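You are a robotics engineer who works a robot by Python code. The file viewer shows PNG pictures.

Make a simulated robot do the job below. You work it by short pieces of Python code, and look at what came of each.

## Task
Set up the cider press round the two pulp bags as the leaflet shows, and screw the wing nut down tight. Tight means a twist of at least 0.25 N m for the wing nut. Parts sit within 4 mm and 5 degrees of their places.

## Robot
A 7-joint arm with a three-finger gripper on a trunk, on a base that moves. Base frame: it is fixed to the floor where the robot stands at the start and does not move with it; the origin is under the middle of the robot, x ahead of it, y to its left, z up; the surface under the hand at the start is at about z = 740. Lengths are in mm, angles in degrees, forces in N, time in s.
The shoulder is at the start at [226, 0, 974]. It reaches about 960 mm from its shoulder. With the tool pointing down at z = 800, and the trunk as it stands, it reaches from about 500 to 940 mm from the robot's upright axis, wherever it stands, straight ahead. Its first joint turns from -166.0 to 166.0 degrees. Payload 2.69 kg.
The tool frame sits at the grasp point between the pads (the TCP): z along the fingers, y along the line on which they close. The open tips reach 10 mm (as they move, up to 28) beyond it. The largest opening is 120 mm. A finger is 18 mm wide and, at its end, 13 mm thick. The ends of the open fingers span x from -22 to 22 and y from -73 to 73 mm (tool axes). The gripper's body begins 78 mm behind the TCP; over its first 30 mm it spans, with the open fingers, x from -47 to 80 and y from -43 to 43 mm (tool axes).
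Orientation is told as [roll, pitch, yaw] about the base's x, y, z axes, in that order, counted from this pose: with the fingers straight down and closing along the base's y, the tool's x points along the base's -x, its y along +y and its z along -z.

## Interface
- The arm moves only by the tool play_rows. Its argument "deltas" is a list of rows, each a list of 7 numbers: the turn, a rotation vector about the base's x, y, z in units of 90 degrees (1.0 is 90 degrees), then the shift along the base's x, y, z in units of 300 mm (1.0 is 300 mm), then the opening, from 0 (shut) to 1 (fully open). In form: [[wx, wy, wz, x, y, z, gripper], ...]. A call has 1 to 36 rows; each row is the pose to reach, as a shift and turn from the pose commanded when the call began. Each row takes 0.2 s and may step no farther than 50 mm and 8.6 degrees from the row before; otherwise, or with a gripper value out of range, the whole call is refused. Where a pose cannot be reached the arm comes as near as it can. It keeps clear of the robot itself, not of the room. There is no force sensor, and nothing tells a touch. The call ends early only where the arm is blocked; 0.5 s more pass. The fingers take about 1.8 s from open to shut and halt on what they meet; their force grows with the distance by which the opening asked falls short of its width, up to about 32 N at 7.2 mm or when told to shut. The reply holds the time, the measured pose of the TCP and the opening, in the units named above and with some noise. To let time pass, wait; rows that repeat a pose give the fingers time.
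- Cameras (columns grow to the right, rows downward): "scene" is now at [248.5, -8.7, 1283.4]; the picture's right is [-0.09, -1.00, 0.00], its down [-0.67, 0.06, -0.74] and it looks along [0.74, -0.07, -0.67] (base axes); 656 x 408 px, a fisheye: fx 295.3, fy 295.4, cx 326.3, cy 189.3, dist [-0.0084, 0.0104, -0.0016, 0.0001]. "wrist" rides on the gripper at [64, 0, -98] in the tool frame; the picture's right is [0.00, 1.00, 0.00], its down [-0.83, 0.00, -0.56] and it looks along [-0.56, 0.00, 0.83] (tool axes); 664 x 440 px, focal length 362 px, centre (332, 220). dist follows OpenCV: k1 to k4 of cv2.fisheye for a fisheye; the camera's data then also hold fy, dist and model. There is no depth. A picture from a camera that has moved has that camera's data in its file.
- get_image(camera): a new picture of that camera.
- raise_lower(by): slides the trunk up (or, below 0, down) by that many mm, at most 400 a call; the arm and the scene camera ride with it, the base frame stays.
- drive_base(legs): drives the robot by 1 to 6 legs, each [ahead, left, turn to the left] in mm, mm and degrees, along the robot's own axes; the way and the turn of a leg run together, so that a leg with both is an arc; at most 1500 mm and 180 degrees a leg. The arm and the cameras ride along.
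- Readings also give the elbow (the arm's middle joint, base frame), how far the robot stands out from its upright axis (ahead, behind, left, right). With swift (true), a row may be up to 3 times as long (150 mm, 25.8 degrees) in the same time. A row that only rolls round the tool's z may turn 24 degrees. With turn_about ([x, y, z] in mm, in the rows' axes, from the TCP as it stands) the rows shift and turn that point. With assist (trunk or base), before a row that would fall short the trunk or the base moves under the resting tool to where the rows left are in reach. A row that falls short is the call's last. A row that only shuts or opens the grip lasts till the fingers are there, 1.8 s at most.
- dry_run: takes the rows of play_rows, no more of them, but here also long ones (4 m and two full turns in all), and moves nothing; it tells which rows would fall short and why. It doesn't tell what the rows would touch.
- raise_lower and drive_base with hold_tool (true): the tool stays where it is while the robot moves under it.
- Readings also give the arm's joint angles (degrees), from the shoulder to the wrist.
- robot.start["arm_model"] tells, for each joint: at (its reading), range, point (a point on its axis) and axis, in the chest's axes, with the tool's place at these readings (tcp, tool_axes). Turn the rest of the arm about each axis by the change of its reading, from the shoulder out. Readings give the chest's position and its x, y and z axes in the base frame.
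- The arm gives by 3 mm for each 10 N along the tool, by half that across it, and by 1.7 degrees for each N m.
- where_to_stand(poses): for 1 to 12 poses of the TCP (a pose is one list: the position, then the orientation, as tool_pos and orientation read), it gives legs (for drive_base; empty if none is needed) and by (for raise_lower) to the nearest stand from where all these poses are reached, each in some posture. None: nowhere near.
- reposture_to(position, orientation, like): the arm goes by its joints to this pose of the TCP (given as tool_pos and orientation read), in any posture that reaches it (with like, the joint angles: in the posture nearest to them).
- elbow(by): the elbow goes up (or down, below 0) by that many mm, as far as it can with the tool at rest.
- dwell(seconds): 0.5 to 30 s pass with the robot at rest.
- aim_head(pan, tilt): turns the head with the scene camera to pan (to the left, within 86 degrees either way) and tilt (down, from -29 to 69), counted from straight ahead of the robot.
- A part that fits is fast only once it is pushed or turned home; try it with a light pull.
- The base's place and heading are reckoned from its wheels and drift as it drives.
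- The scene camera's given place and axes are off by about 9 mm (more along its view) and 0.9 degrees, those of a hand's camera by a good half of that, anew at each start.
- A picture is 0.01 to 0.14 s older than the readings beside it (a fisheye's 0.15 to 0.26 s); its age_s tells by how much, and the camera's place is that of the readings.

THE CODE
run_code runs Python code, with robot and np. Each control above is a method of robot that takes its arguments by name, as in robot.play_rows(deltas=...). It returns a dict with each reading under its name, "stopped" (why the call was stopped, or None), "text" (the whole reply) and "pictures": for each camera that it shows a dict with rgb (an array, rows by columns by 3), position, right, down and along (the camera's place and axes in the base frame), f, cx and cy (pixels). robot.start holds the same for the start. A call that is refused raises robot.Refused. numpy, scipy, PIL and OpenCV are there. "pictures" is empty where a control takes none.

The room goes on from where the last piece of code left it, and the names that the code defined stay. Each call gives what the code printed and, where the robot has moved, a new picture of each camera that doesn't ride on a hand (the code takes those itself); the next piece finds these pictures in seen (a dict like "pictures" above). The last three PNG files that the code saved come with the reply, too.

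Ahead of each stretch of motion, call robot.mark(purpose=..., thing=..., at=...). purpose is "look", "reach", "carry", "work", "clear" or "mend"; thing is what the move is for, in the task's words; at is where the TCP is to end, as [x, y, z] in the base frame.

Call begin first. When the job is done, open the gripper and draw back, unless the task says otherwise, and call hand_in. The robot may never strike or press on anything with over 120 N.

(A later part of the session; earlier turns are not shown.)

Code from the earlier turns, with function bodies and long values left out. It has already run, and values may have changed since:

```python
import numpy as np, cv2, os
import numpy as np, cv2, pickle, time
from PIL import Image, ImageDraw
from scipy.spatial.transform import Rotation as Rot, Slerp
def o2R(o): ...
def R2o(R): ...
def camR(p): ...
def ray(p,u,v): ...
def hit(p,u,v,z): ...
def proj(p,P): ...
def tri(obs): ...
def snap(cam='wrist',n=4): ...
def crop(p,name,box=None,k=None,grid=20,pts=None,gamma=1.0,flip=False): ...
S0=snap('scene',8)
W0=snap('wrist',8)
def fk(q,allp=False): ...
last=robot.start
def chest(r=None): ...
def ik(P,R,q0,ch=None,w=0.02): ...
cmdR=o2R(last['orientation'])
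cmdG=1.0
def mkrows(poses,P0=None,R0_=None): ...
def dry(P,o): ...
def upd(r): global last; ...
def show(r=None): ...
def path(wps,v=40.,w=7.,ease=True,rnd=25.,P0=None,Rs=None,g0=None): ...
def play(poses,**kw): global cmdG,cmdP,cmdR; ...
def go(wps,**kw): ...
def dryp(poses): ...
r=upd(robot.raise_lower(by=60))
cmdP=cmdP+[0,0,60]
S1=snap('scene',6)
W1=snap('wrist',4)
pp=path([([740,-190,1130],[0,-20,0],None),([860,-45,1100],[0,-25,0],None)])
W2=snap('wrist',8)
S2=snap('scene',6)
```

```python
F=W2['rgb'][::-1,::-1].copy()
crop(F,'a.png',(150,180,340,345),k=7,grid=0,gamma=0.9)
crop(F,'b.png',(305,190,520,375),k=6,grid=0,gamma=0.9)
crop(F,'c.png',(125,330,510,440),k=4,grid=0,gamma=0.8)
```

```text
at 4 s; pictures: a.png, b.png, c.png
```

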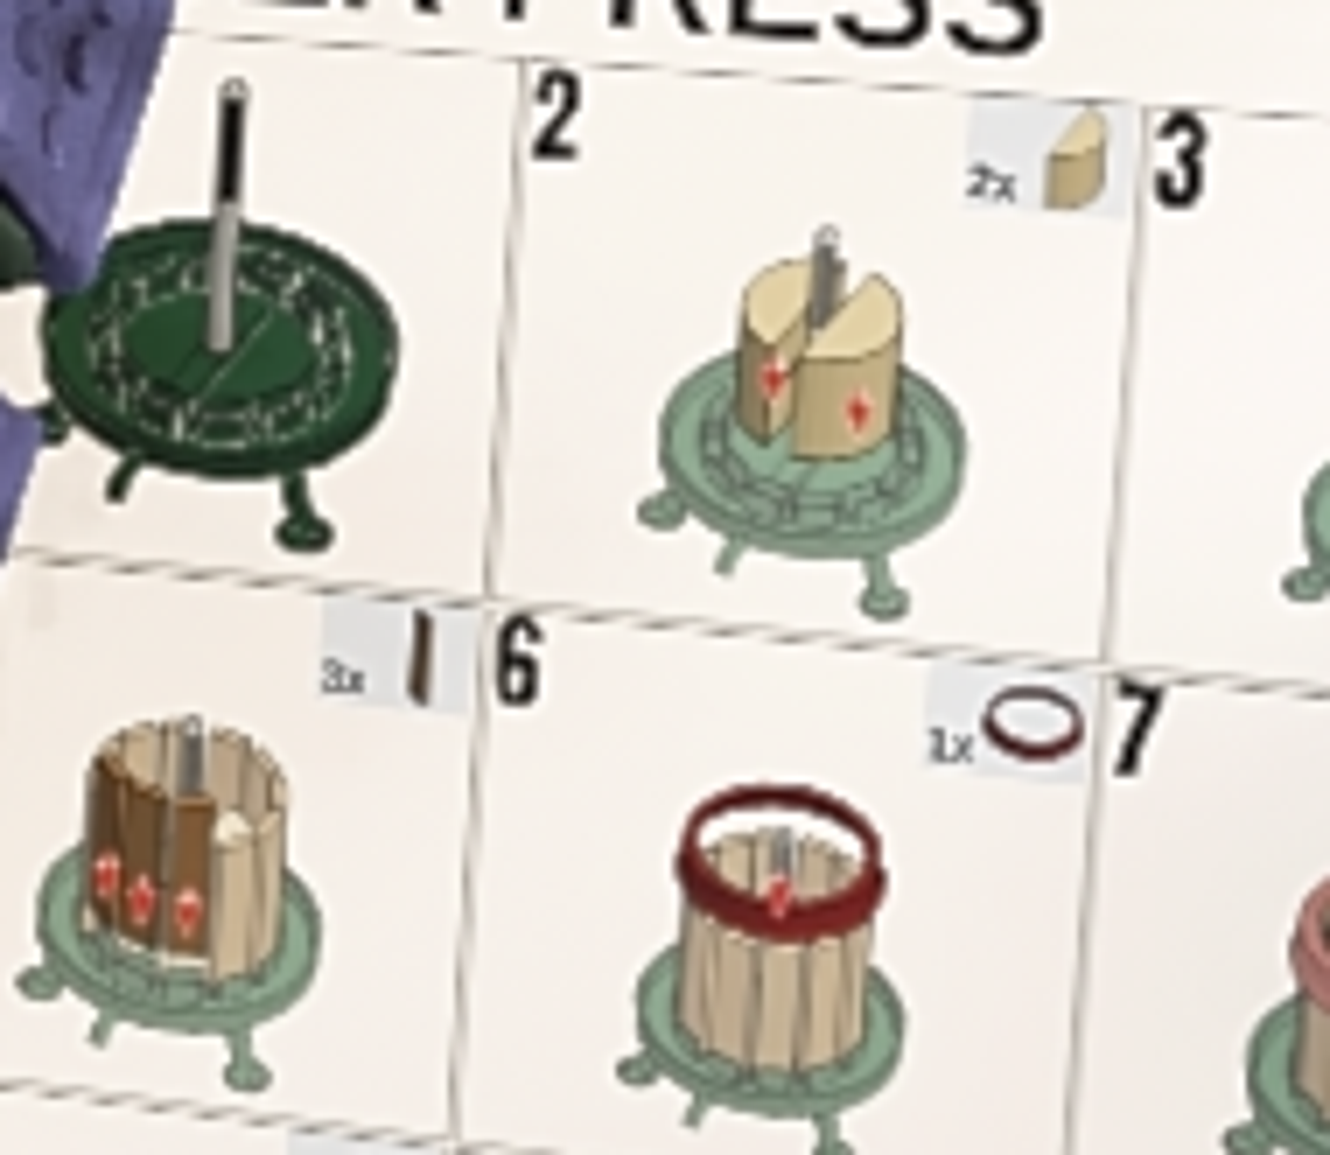

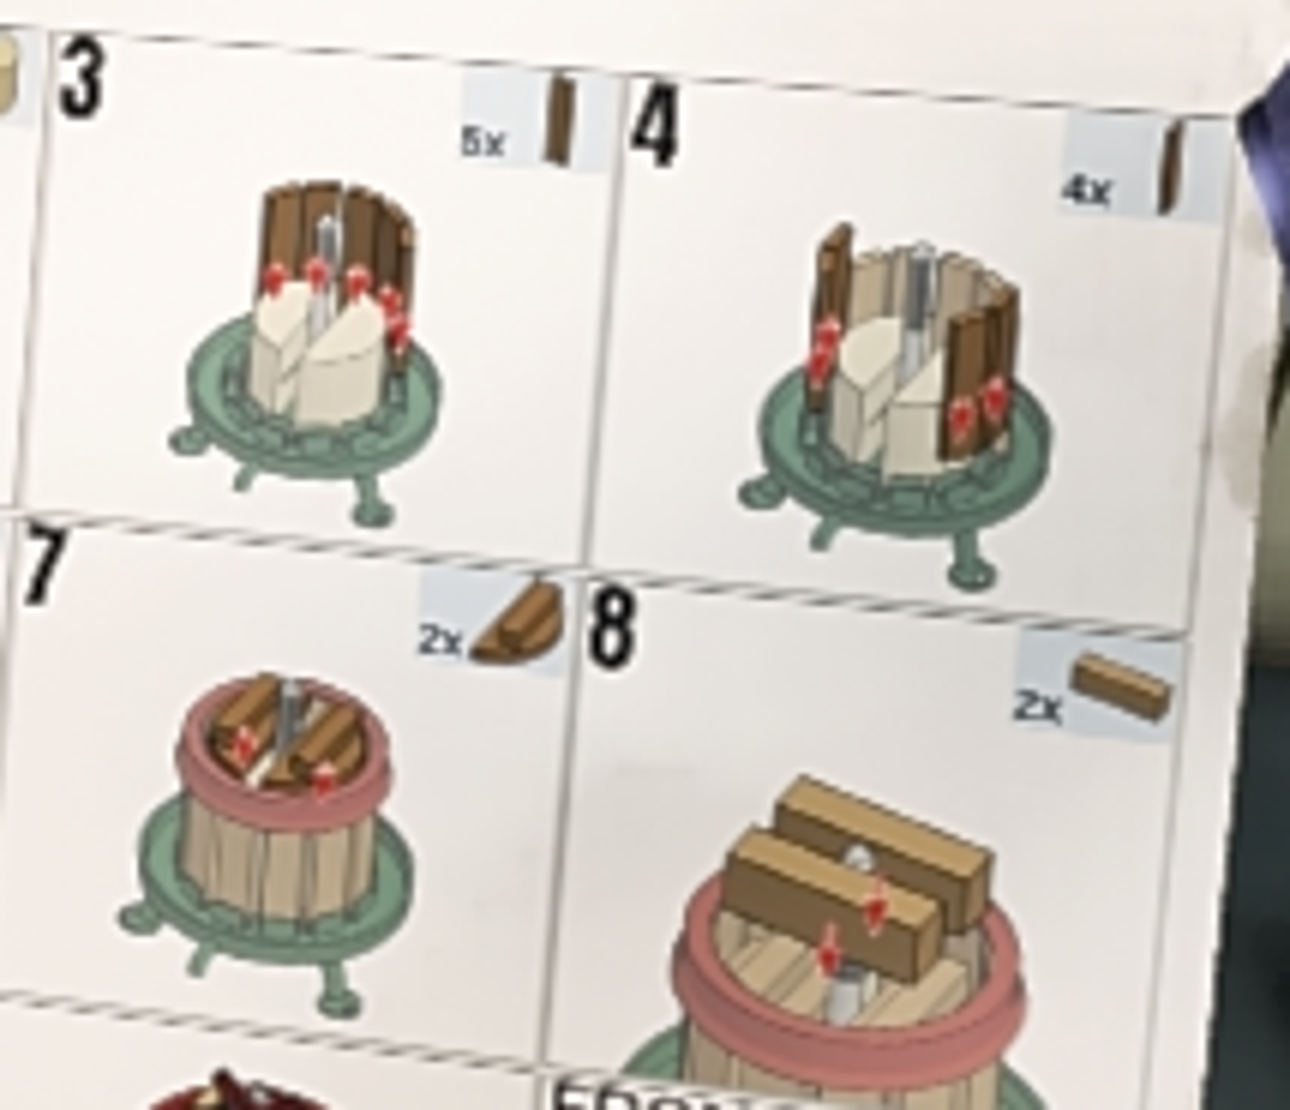

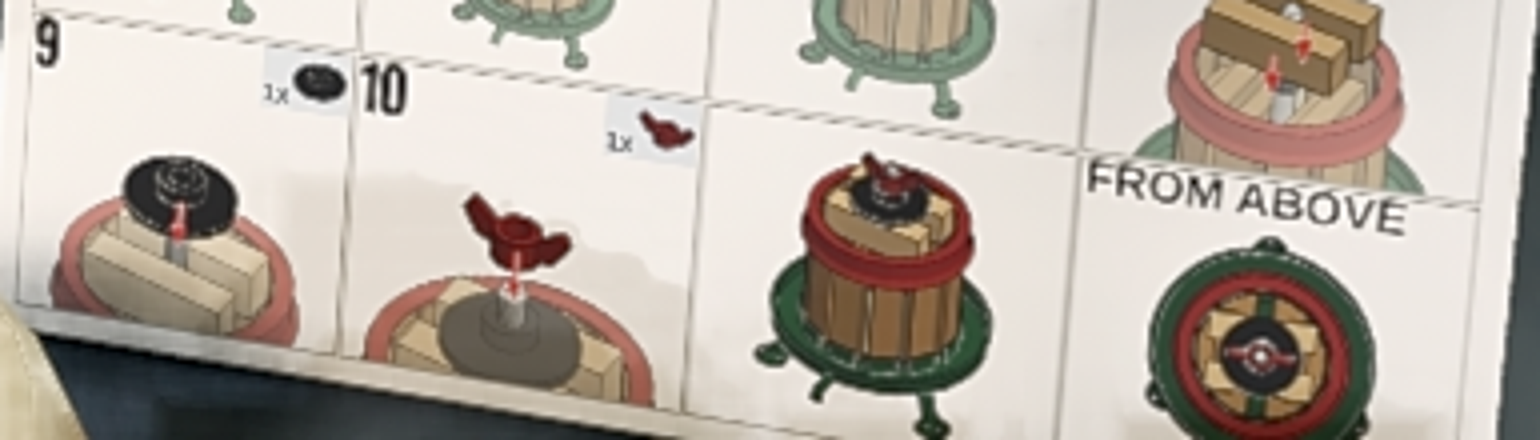

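```python
crop(F,'a.png',(400,380,480,440),k=16,grid=0,gamma=0.7)
crop(F,'b.png',(305,355,385,440),k=13,grid=0,gamma=0.7)
crop(W1,'c.png',(290,150,530,380),k=5,grid=10,gamma=0.7)
```

```text
at 4 s; pictures: a.png, b.png, c.png
```

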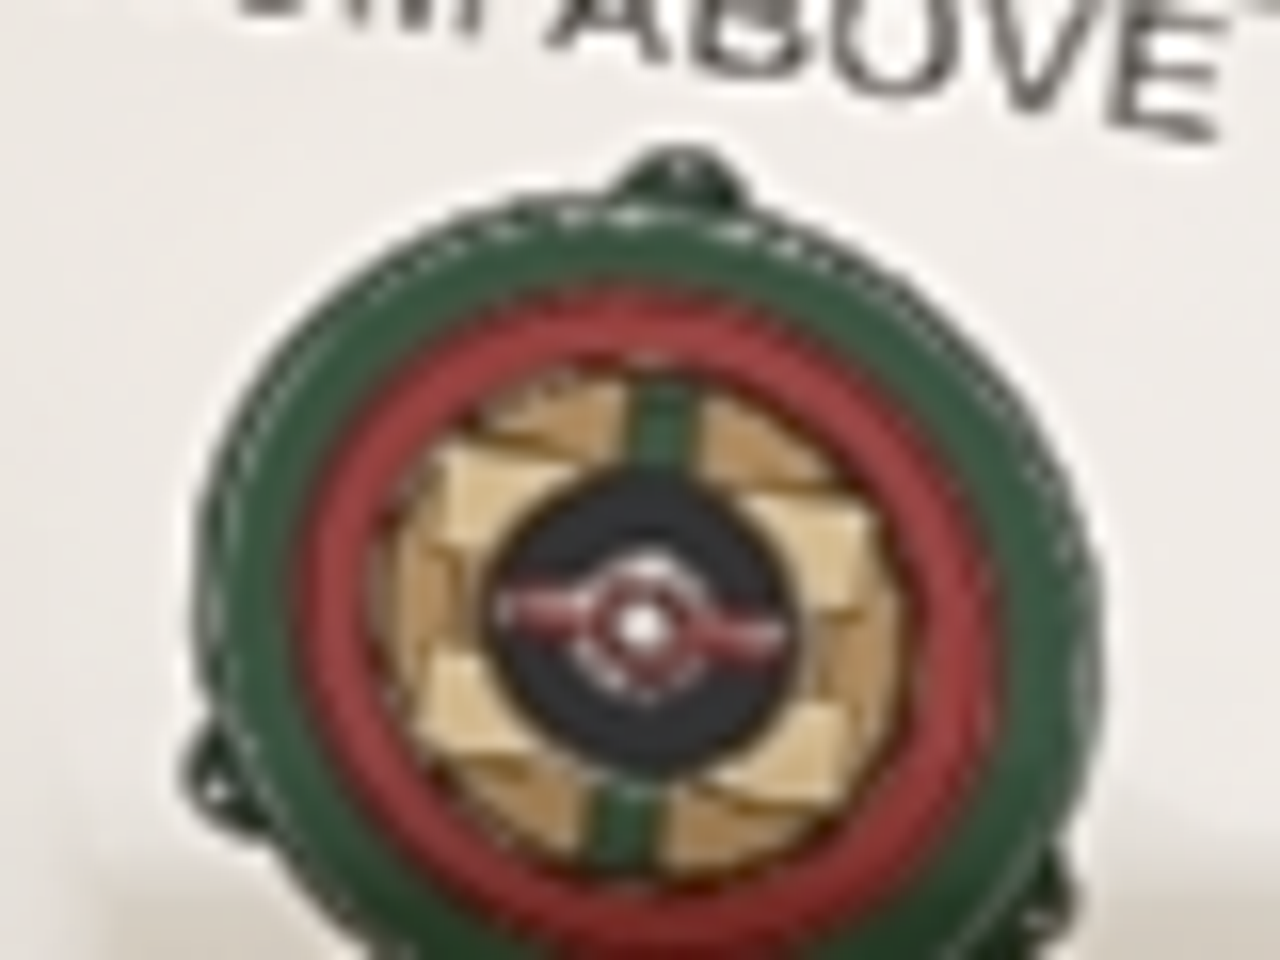

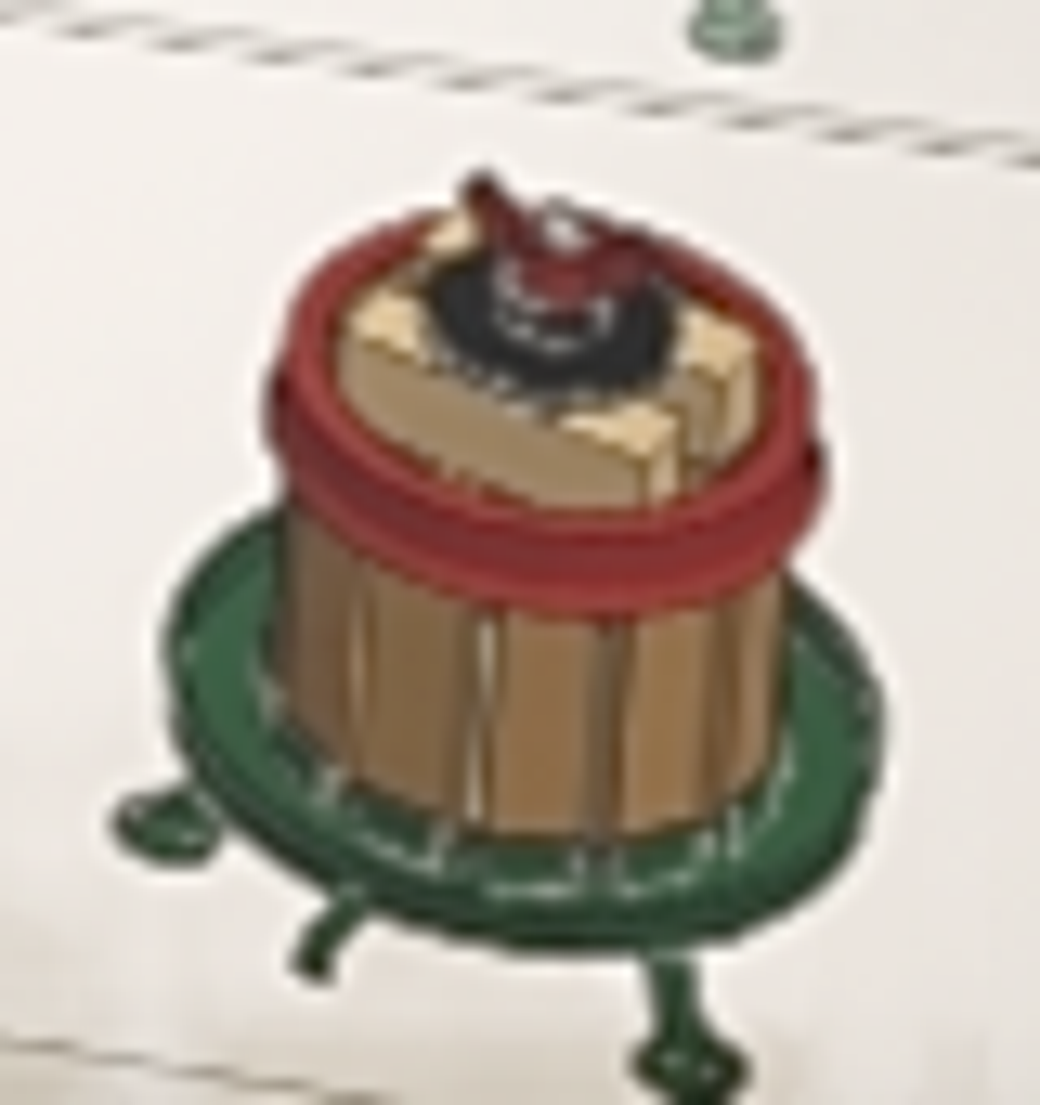

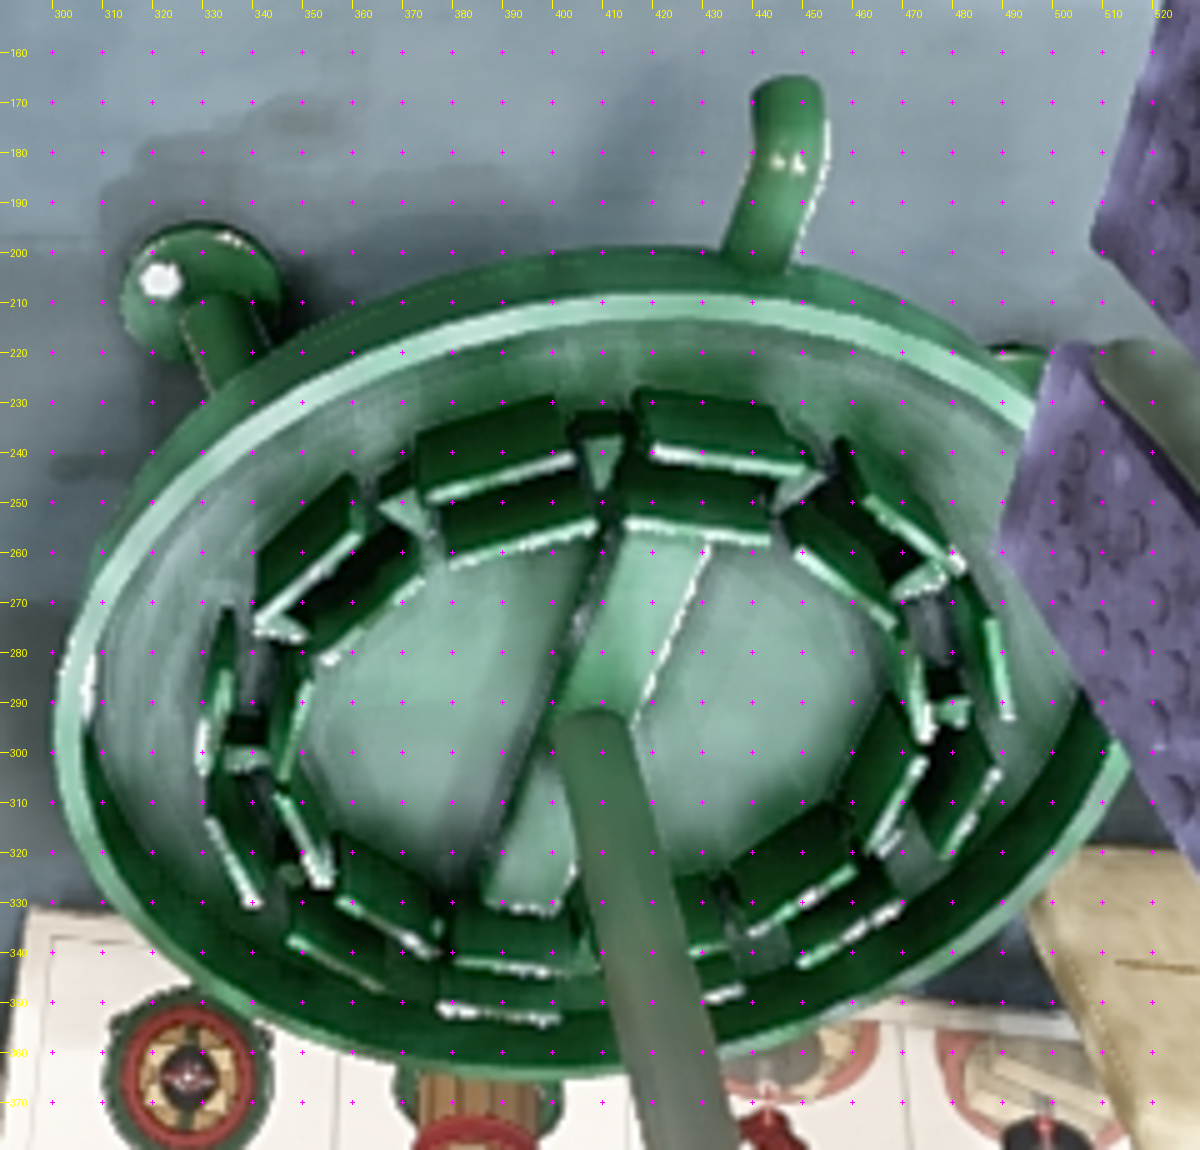

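```python
np.set_printoptions(precision=4)
for i in range(5):
    r=robot.get_image(camera='wrist'); p=r['pictures']['wrist']; print(p['position'],p['right'],p['along'],p['age_s'])
print(r['text'],r['taken'])
for i in range(3):
    r=robot.get_image(camera='scene'); p=r['pictures']['scene']; print(p['position'],p['right'],p['along'],p['age_s'])
print(S0['position'],S1['position'],S2['position'],S0['along'],S1['along'],S2['along'])
print(W0['position'],W0['along'],W1['position'],W1['along'],W2['position'],W2['along'])
np.set_printoptions(precision=1)
print(os.listdir('.'))
crop(W2,'a.png',k=2); crop(W0,'b.png',k=2)
```

```text
[ 759.4  -45.1 1164.3] [-0.001   1.     -0.0029] [ 0.8521 -0.0006 -0.5234] 0.029
[ 759.4  -45.1 1164.3] [-0.001   1.     -0.0029] [ 0.8521 -0.0006 -0.5234] 0.029
[ 759.4  -45.1 1164.3] [-0.001   1.     -0.0029] [ 0.8521 -0.0006 -0.5234] 0.029
[ 759.4  -45.1 1164.3] [-0.001   1.     -0.0029] [ 0.8521 -0.0006 -0.5234] 0.029
[ 759.4  -45.1 1164.3] [-0.001   1.     -0.0029] [ 0.8521 -0.0006 -0.5234] 0.029
taken 
[ 248.4   -8.8 1342.8] [-0.0939 -0.9956 -0.0001] [ 0.7377 -0.0696 -0.6715] 0.238
[ 248.4   -8.8 1342.8] [-0.0939 -0.9956 -0.0001] [ 0.7377 -0.0696 -0.6715] 0.238
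[ 248.4   -8.8 1342.8] [-0.0939 -0.9956 -0.0001] [ 0.7377 -0.0696 -0.6715] 0.238
[ 248.5   -8.7 1283.4] [ 248.6   -8.7 1340.3] [ 248.4   -8.8 1342.8] [ 0.7377 -0.0696 -0.6715] [ 0.7376 -0.0696 -0.6716] [ 0.7377 -0.0696 -0.6715]
[ 437.9 -152.  1097.8] [ 0.5565  0.0031 -0.8308] [ 438.4 -152.9 1157.4] [ 0.5564  0.0014 -0.8308] [ 759.4  -45.1 1164.3] [ 0.8521 -0.0006 -0.5234]
['now.json', '.link', 's0.png', '.new', 'a.png', '.mark', 'c.png', '.shown', 'printed.txt', 'w0.png', 'pics', 'b.png']
at 4 s; pictures: a.png, b.png
```

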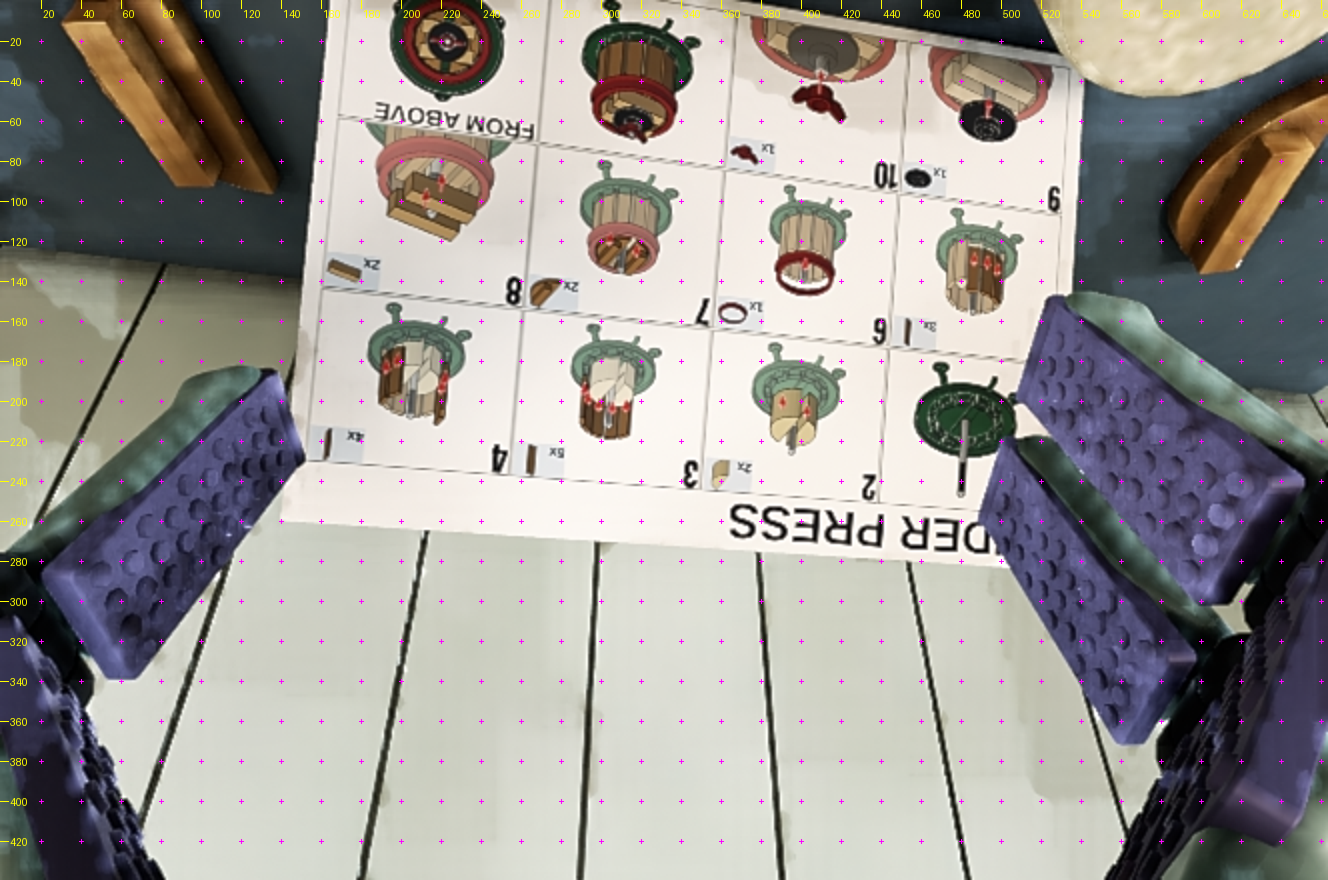

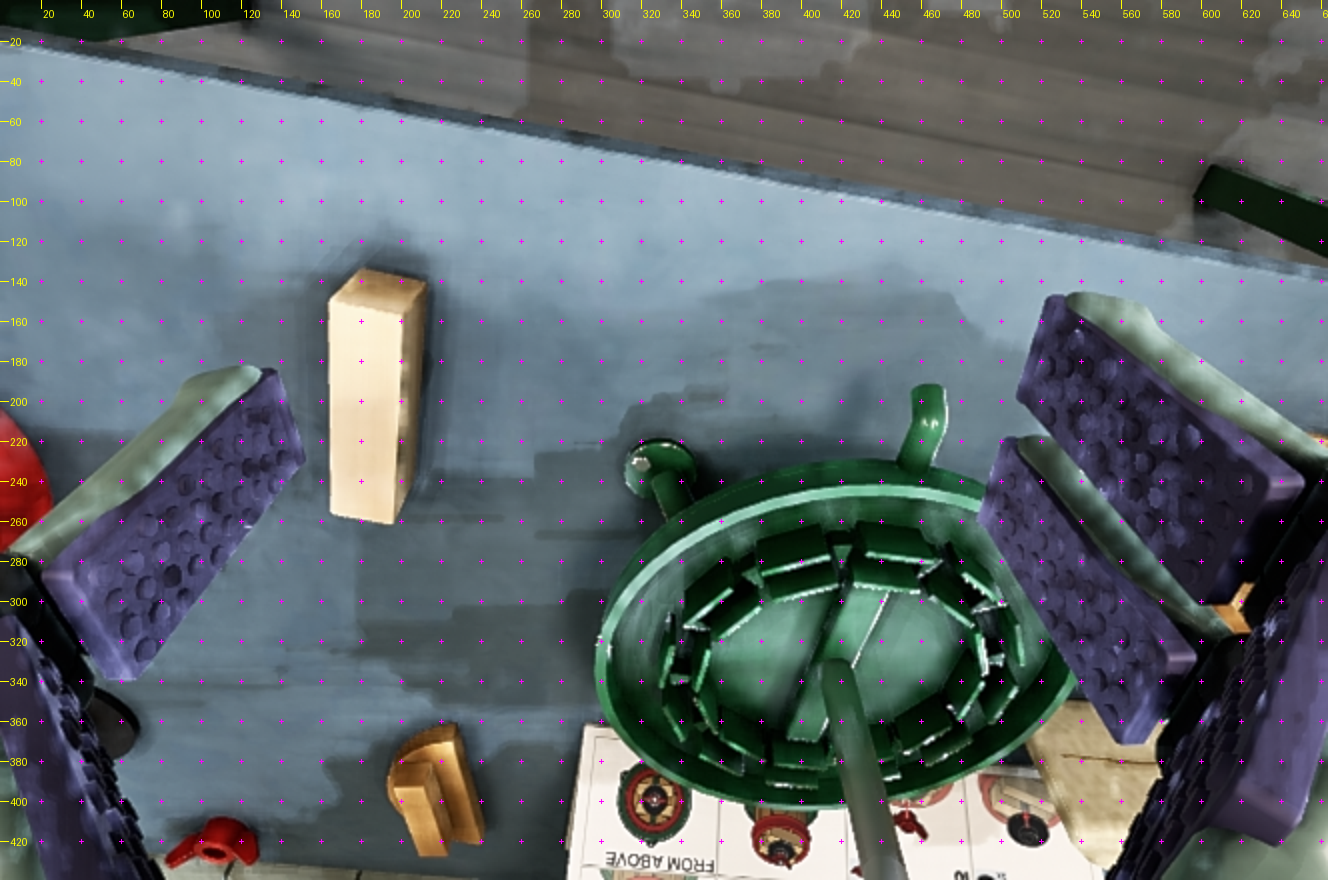

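```python
crop(S2,'a.png',(180,140,290,215),k=12,grid=10)
crop(W1,'b.png',(470,300,600,410),k=9,grid=10)
crop(S1,'c.png',(470,130,570,270),k=8,grid=10)
```

```text
at 4 s; pictures: a.png, b.png, c.png
```

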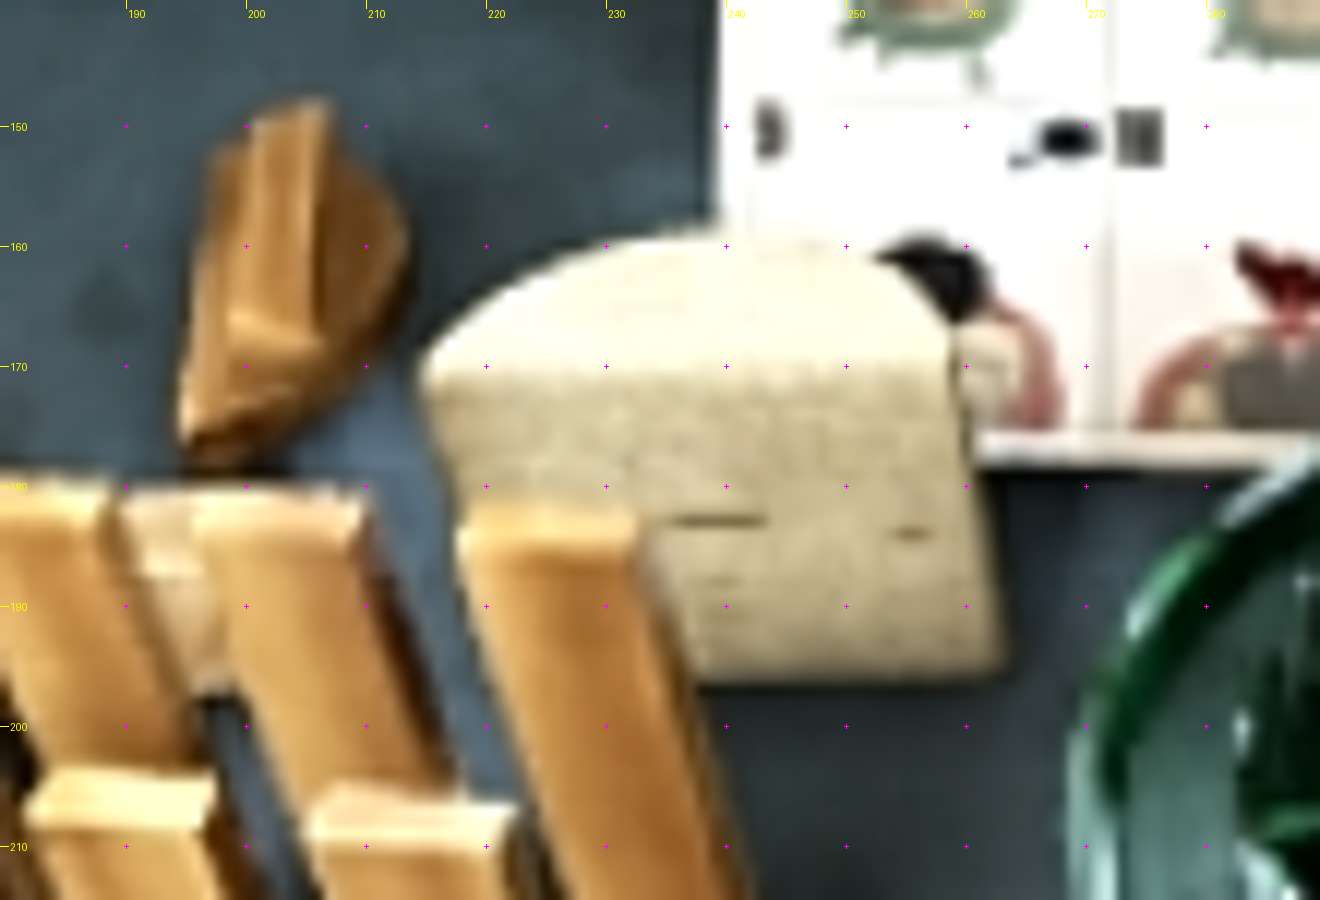

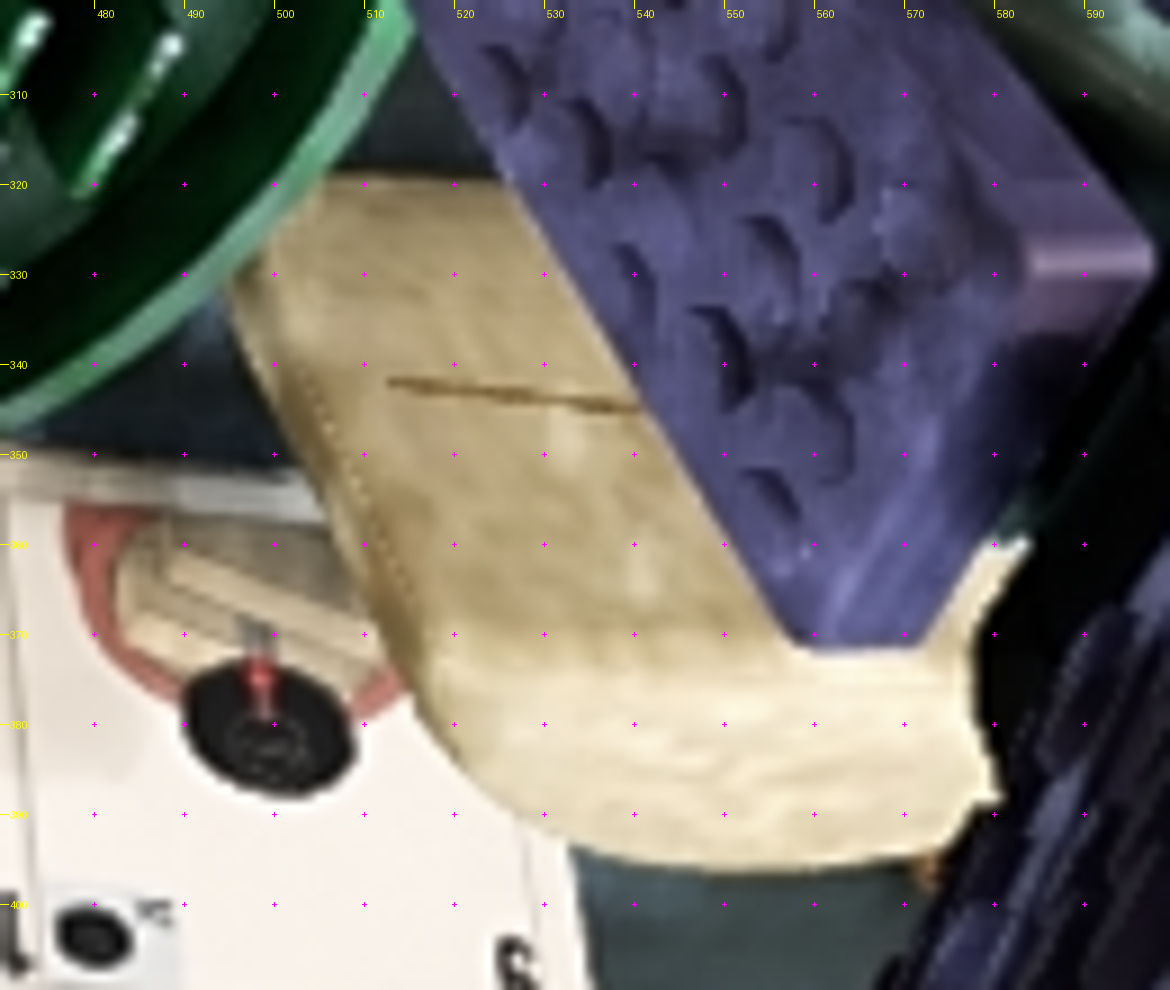

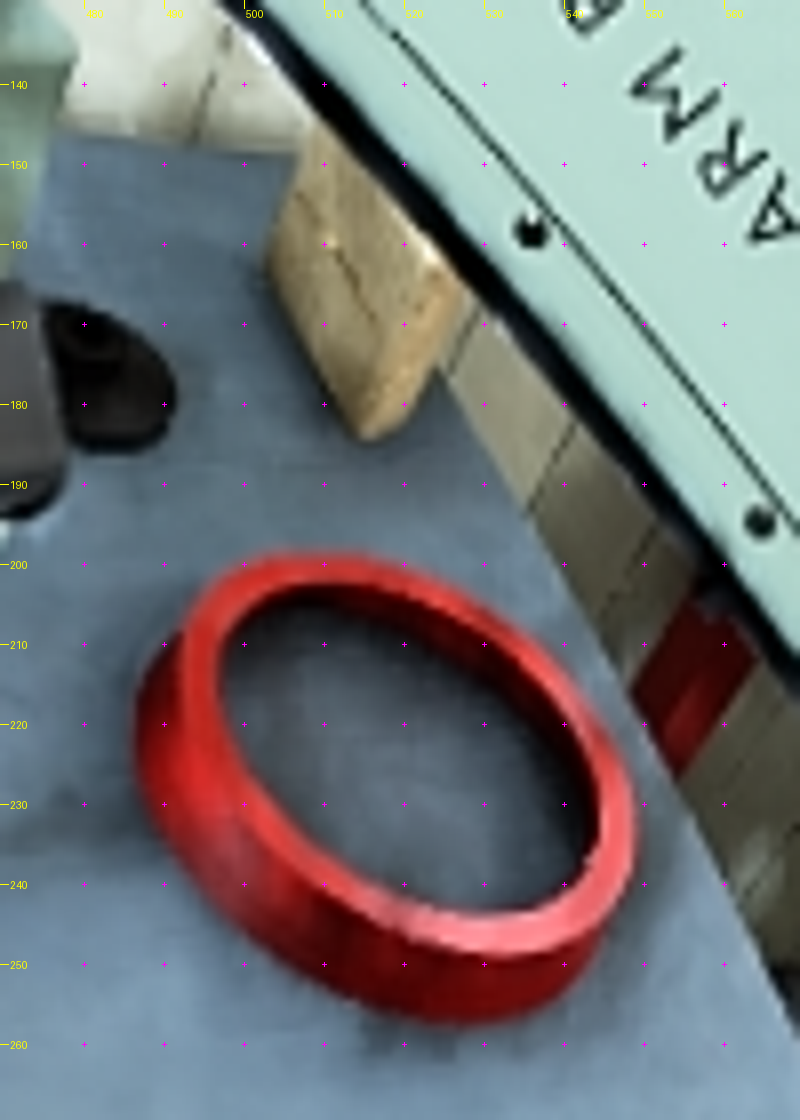

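```python
from scipy.ndimage import map_coordinates, gaussian_filter
V={'S0':S0,'S1':S1,'S2':S2,'W0':W0,'W1':W1,'W2':W2}
CAL={'W':np.zeros(6),'S':np.zeros(6)}
def corr(p,d):
    q=dict(p);R=camR(p);U,_,Vt=np.linalg.svd(R);R=U@Vt
    q['position']=np.array(p['position'])+R@d[:3];R2=R@Rot.from_rotvec(np.radians(d[3:6])).as_matrix()
    q['right'],q['down'],q['along']=R2.T;return q
def C(p):
    if isinstance(p,str): p=V[p]
    return corr(p,CAL['S' if p.get('model')=='fisheye' else 'W'])
def gray(p): return cv2.cvtColor(p['rgb'],cv2.COLOR_RGB2GRAY).astype(np.float32)
def samp(p,P,img=None):
    uv=proj(p,P.reshape(-1,3)); g=gray(p) if img is None else img
    return map_coordinates(g,[uv[:,1],uv[:,0]],order=1,cval=np.nan).reshape(P.shape[:-1])
def planehit(p,u,v,P0,n):
    o,d=ray(p,u,v); return o+d*((P0-o)@n)/(d@n)
def match(pa,pb,P,n,half=22,srch=14,step=0.7,blur=(0,0)):
    n=n/np.linalg.norm(n);a=np.cross(n,[0,1,0.01]);a/=np.linalg.norm(a);b=np.cross(n,a)
    g=lambda h:(lambda s:P+s[:,None,None]*a+s[None,:,None]*b)(np.arange(-int(h/step),int(h/step)+1)*step)
    A=samp(pa,g(half));B=samp(pb,g(half+srch))
    if np.isnan(A).any(): return None
    if np.isnan(B).mean()>.3: return None
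    B=np.nan_to_num(B,nan=np.nanmean(B))
    if blur[0]:A=gaussian_filter(A,blur[0]/step)
    if blur[1]:B=gaussian_filter(B,blur[1]/step)
    M=cv2.matchTemplate(B.astype(np.float32),A.astype(np.float32),cv2.TM_CCOEFF_NORMED)
    i,j=np.unravel_index(M.argmax(),M.shape)
    if i in(0,M.shape[0]-1) or j in(0,M.shape[1]-1): return None
    di=.5*(M[i-1,j]-M[i+1,j])/(M[i-1,j]-2*M[i,j]+M[i+1,j]);dj=.5*(M[i,j-1]-M[i,j+1])/(M[i,j-1]-2*M[i,j]+M[i,j+1])
    c=(M.shape[0]-1)/2
    return proj(pb,P+(i+di-c)*step*a+(j+dj-c)*step*b)[0],M.max()
LP=[tri([(W2,222.5,20.5),(W1,327,365),(S2,351.3,165),(S0,352.3,149.3)]),tri([(W2,493,60),(W1,499,380),(W0,513,414)]),tri([(W2,140,259.5),(S2,373,84.5),(S0,375,67.5)]),tri([(W2,481,208),(S2,257.5,109),(S0,255,93)])]
for l in LP:print(l)
X=np.array([l[0] for l in LP]);Lc=X.mean(0);Ln=np.linalg.svd(X-Lc)[2][2];Ln*=np.sign(Ln[2]);print(Lc,Ln*100)
OBS={}
feats=[(222.5,28),(316,50),(409,47),(493,55),(215,95),(311,110),(402,122),(487,132),(208,182),(305,190),(398,197),(478,208),(385,260),(440,264),(262,146),(360,155),(446,164),(450,88),(255,228),(352,237),(228,60),(170,135),(370,78)]
for i,(u,v) in enumerate(feats):
    P=planehit(W2,u,v,Lc,Ln);ob={'W2':np.array([u,v],float)}
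    for nme,bl in (('W1',.8),('W0',.8),('S0',2.2),('S1',2.2),('S2',2.2)):
        m=match(W2,V[nme],P,Ln,half=20,srch=22,blur=(bl,0))
        if m is not None and m[1]>.8: ob[nme]=m[0]
    print(i,list(ob))
    if len(ob)>1: OBS['L%d'%i]=ob
```

```text
(array([ 975.8, -158.5,  782.3]), [3.8, 6.3, 4.5, 4.2])
(array([1018.1,  140. ,  788.6]), [0.6, 1.0, 1.5])
(array([1084.7, -233.6, 1005.1]), [5.7, 2.2, 4.1])
(array([1130.4,  136.4,  916. ]), [2.5, 1.5, 1.5])
[1052.3  -28.9  873. ] [-82.3  18.1  53.9]
0 ['W2', 'W1', 'W0', 'S0', 'S1', 'S2']
1 ['W2', 'W1', 'W0']
2 ['W2', 'S0', 'S1', 'S2']
3 ['W2', 'W1', 'W0']
4 ['W2', 'W1', 'S0', 'S1', 'S2']
5 ['W2']
6 ['W2', 'S0', 'S1', 'S2']
7 ['W2', 'S0', 'S1', 'S2']
8 ['W2', 'S0', 'S1', 'S2']
9 ['W2', 'S0', 'S1', 'S2']
10 ['W2', 'S0', 'S1', 'S2']
11 ['W2', 'S0', 'S1', 'S2']
12 ['W2', 'S0', 'S1']
13 ['W2', 'S0', 'S1', 'S2']
14 ['W2', 'S0', 'S1', 'S2']
15 ['W2', 'S0', 'S1', 'S2']
16 ['W2', 'S0', 'S1', 'S2']
17 ['W2', 'W1', 'S0', 'S1', 'S2']
18 ['W2', 'S0', 'S1', 'S2']
19 ['W2', 'S0', 'S1', 'S2']
20 ['W2', 'W1', 'S0', 'S1', 'S2']
21 ['W2', 'S0', 'S1', 'S2']
22 ['W2', 'S0', 'S1', 'S2']
at 4 s; pictures: none, as the robot has not moved
```

```python
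def multi(items,name,k=8,grid=10,gamma=1.0):
    ims=[]
    for it in items:
        p,box=it[:2]; crop(p,'/tmp/_t.png',box,k=it[3] if len(it)>3 else k,grid=grid,gamma=gamma,pts=it[2] if len(it)>2 else None); ims.append(Image.open('/tmp/_t.png').copy())
    Wd=sum(i.width+6 for i in ims);H=max(i.height for i in ims);I=Image.new('RGB',(Wd,H));x=0
    for i in ims: I.paste(i,(x,0));x+=i.width+6
    I.save(name)
multi([(W0,(155,125,220,270)),(W1,(172,105,235,240)),(S0,(420,205,455,272),None,12)],'a.png',k=7)
multi([(S1,(412,220,450,286),None,12),(W0,(185,355,250,435)),(W1,(195,325,255,400))],'b.png',k=8)
multi([(W2,(20,0,150,105),None,7),(S2,(382,140,420,185),None,14)],'c.png',gamma=.8)
```

```text
at 4 s; pictures: b.png, _t.png, c.png
```

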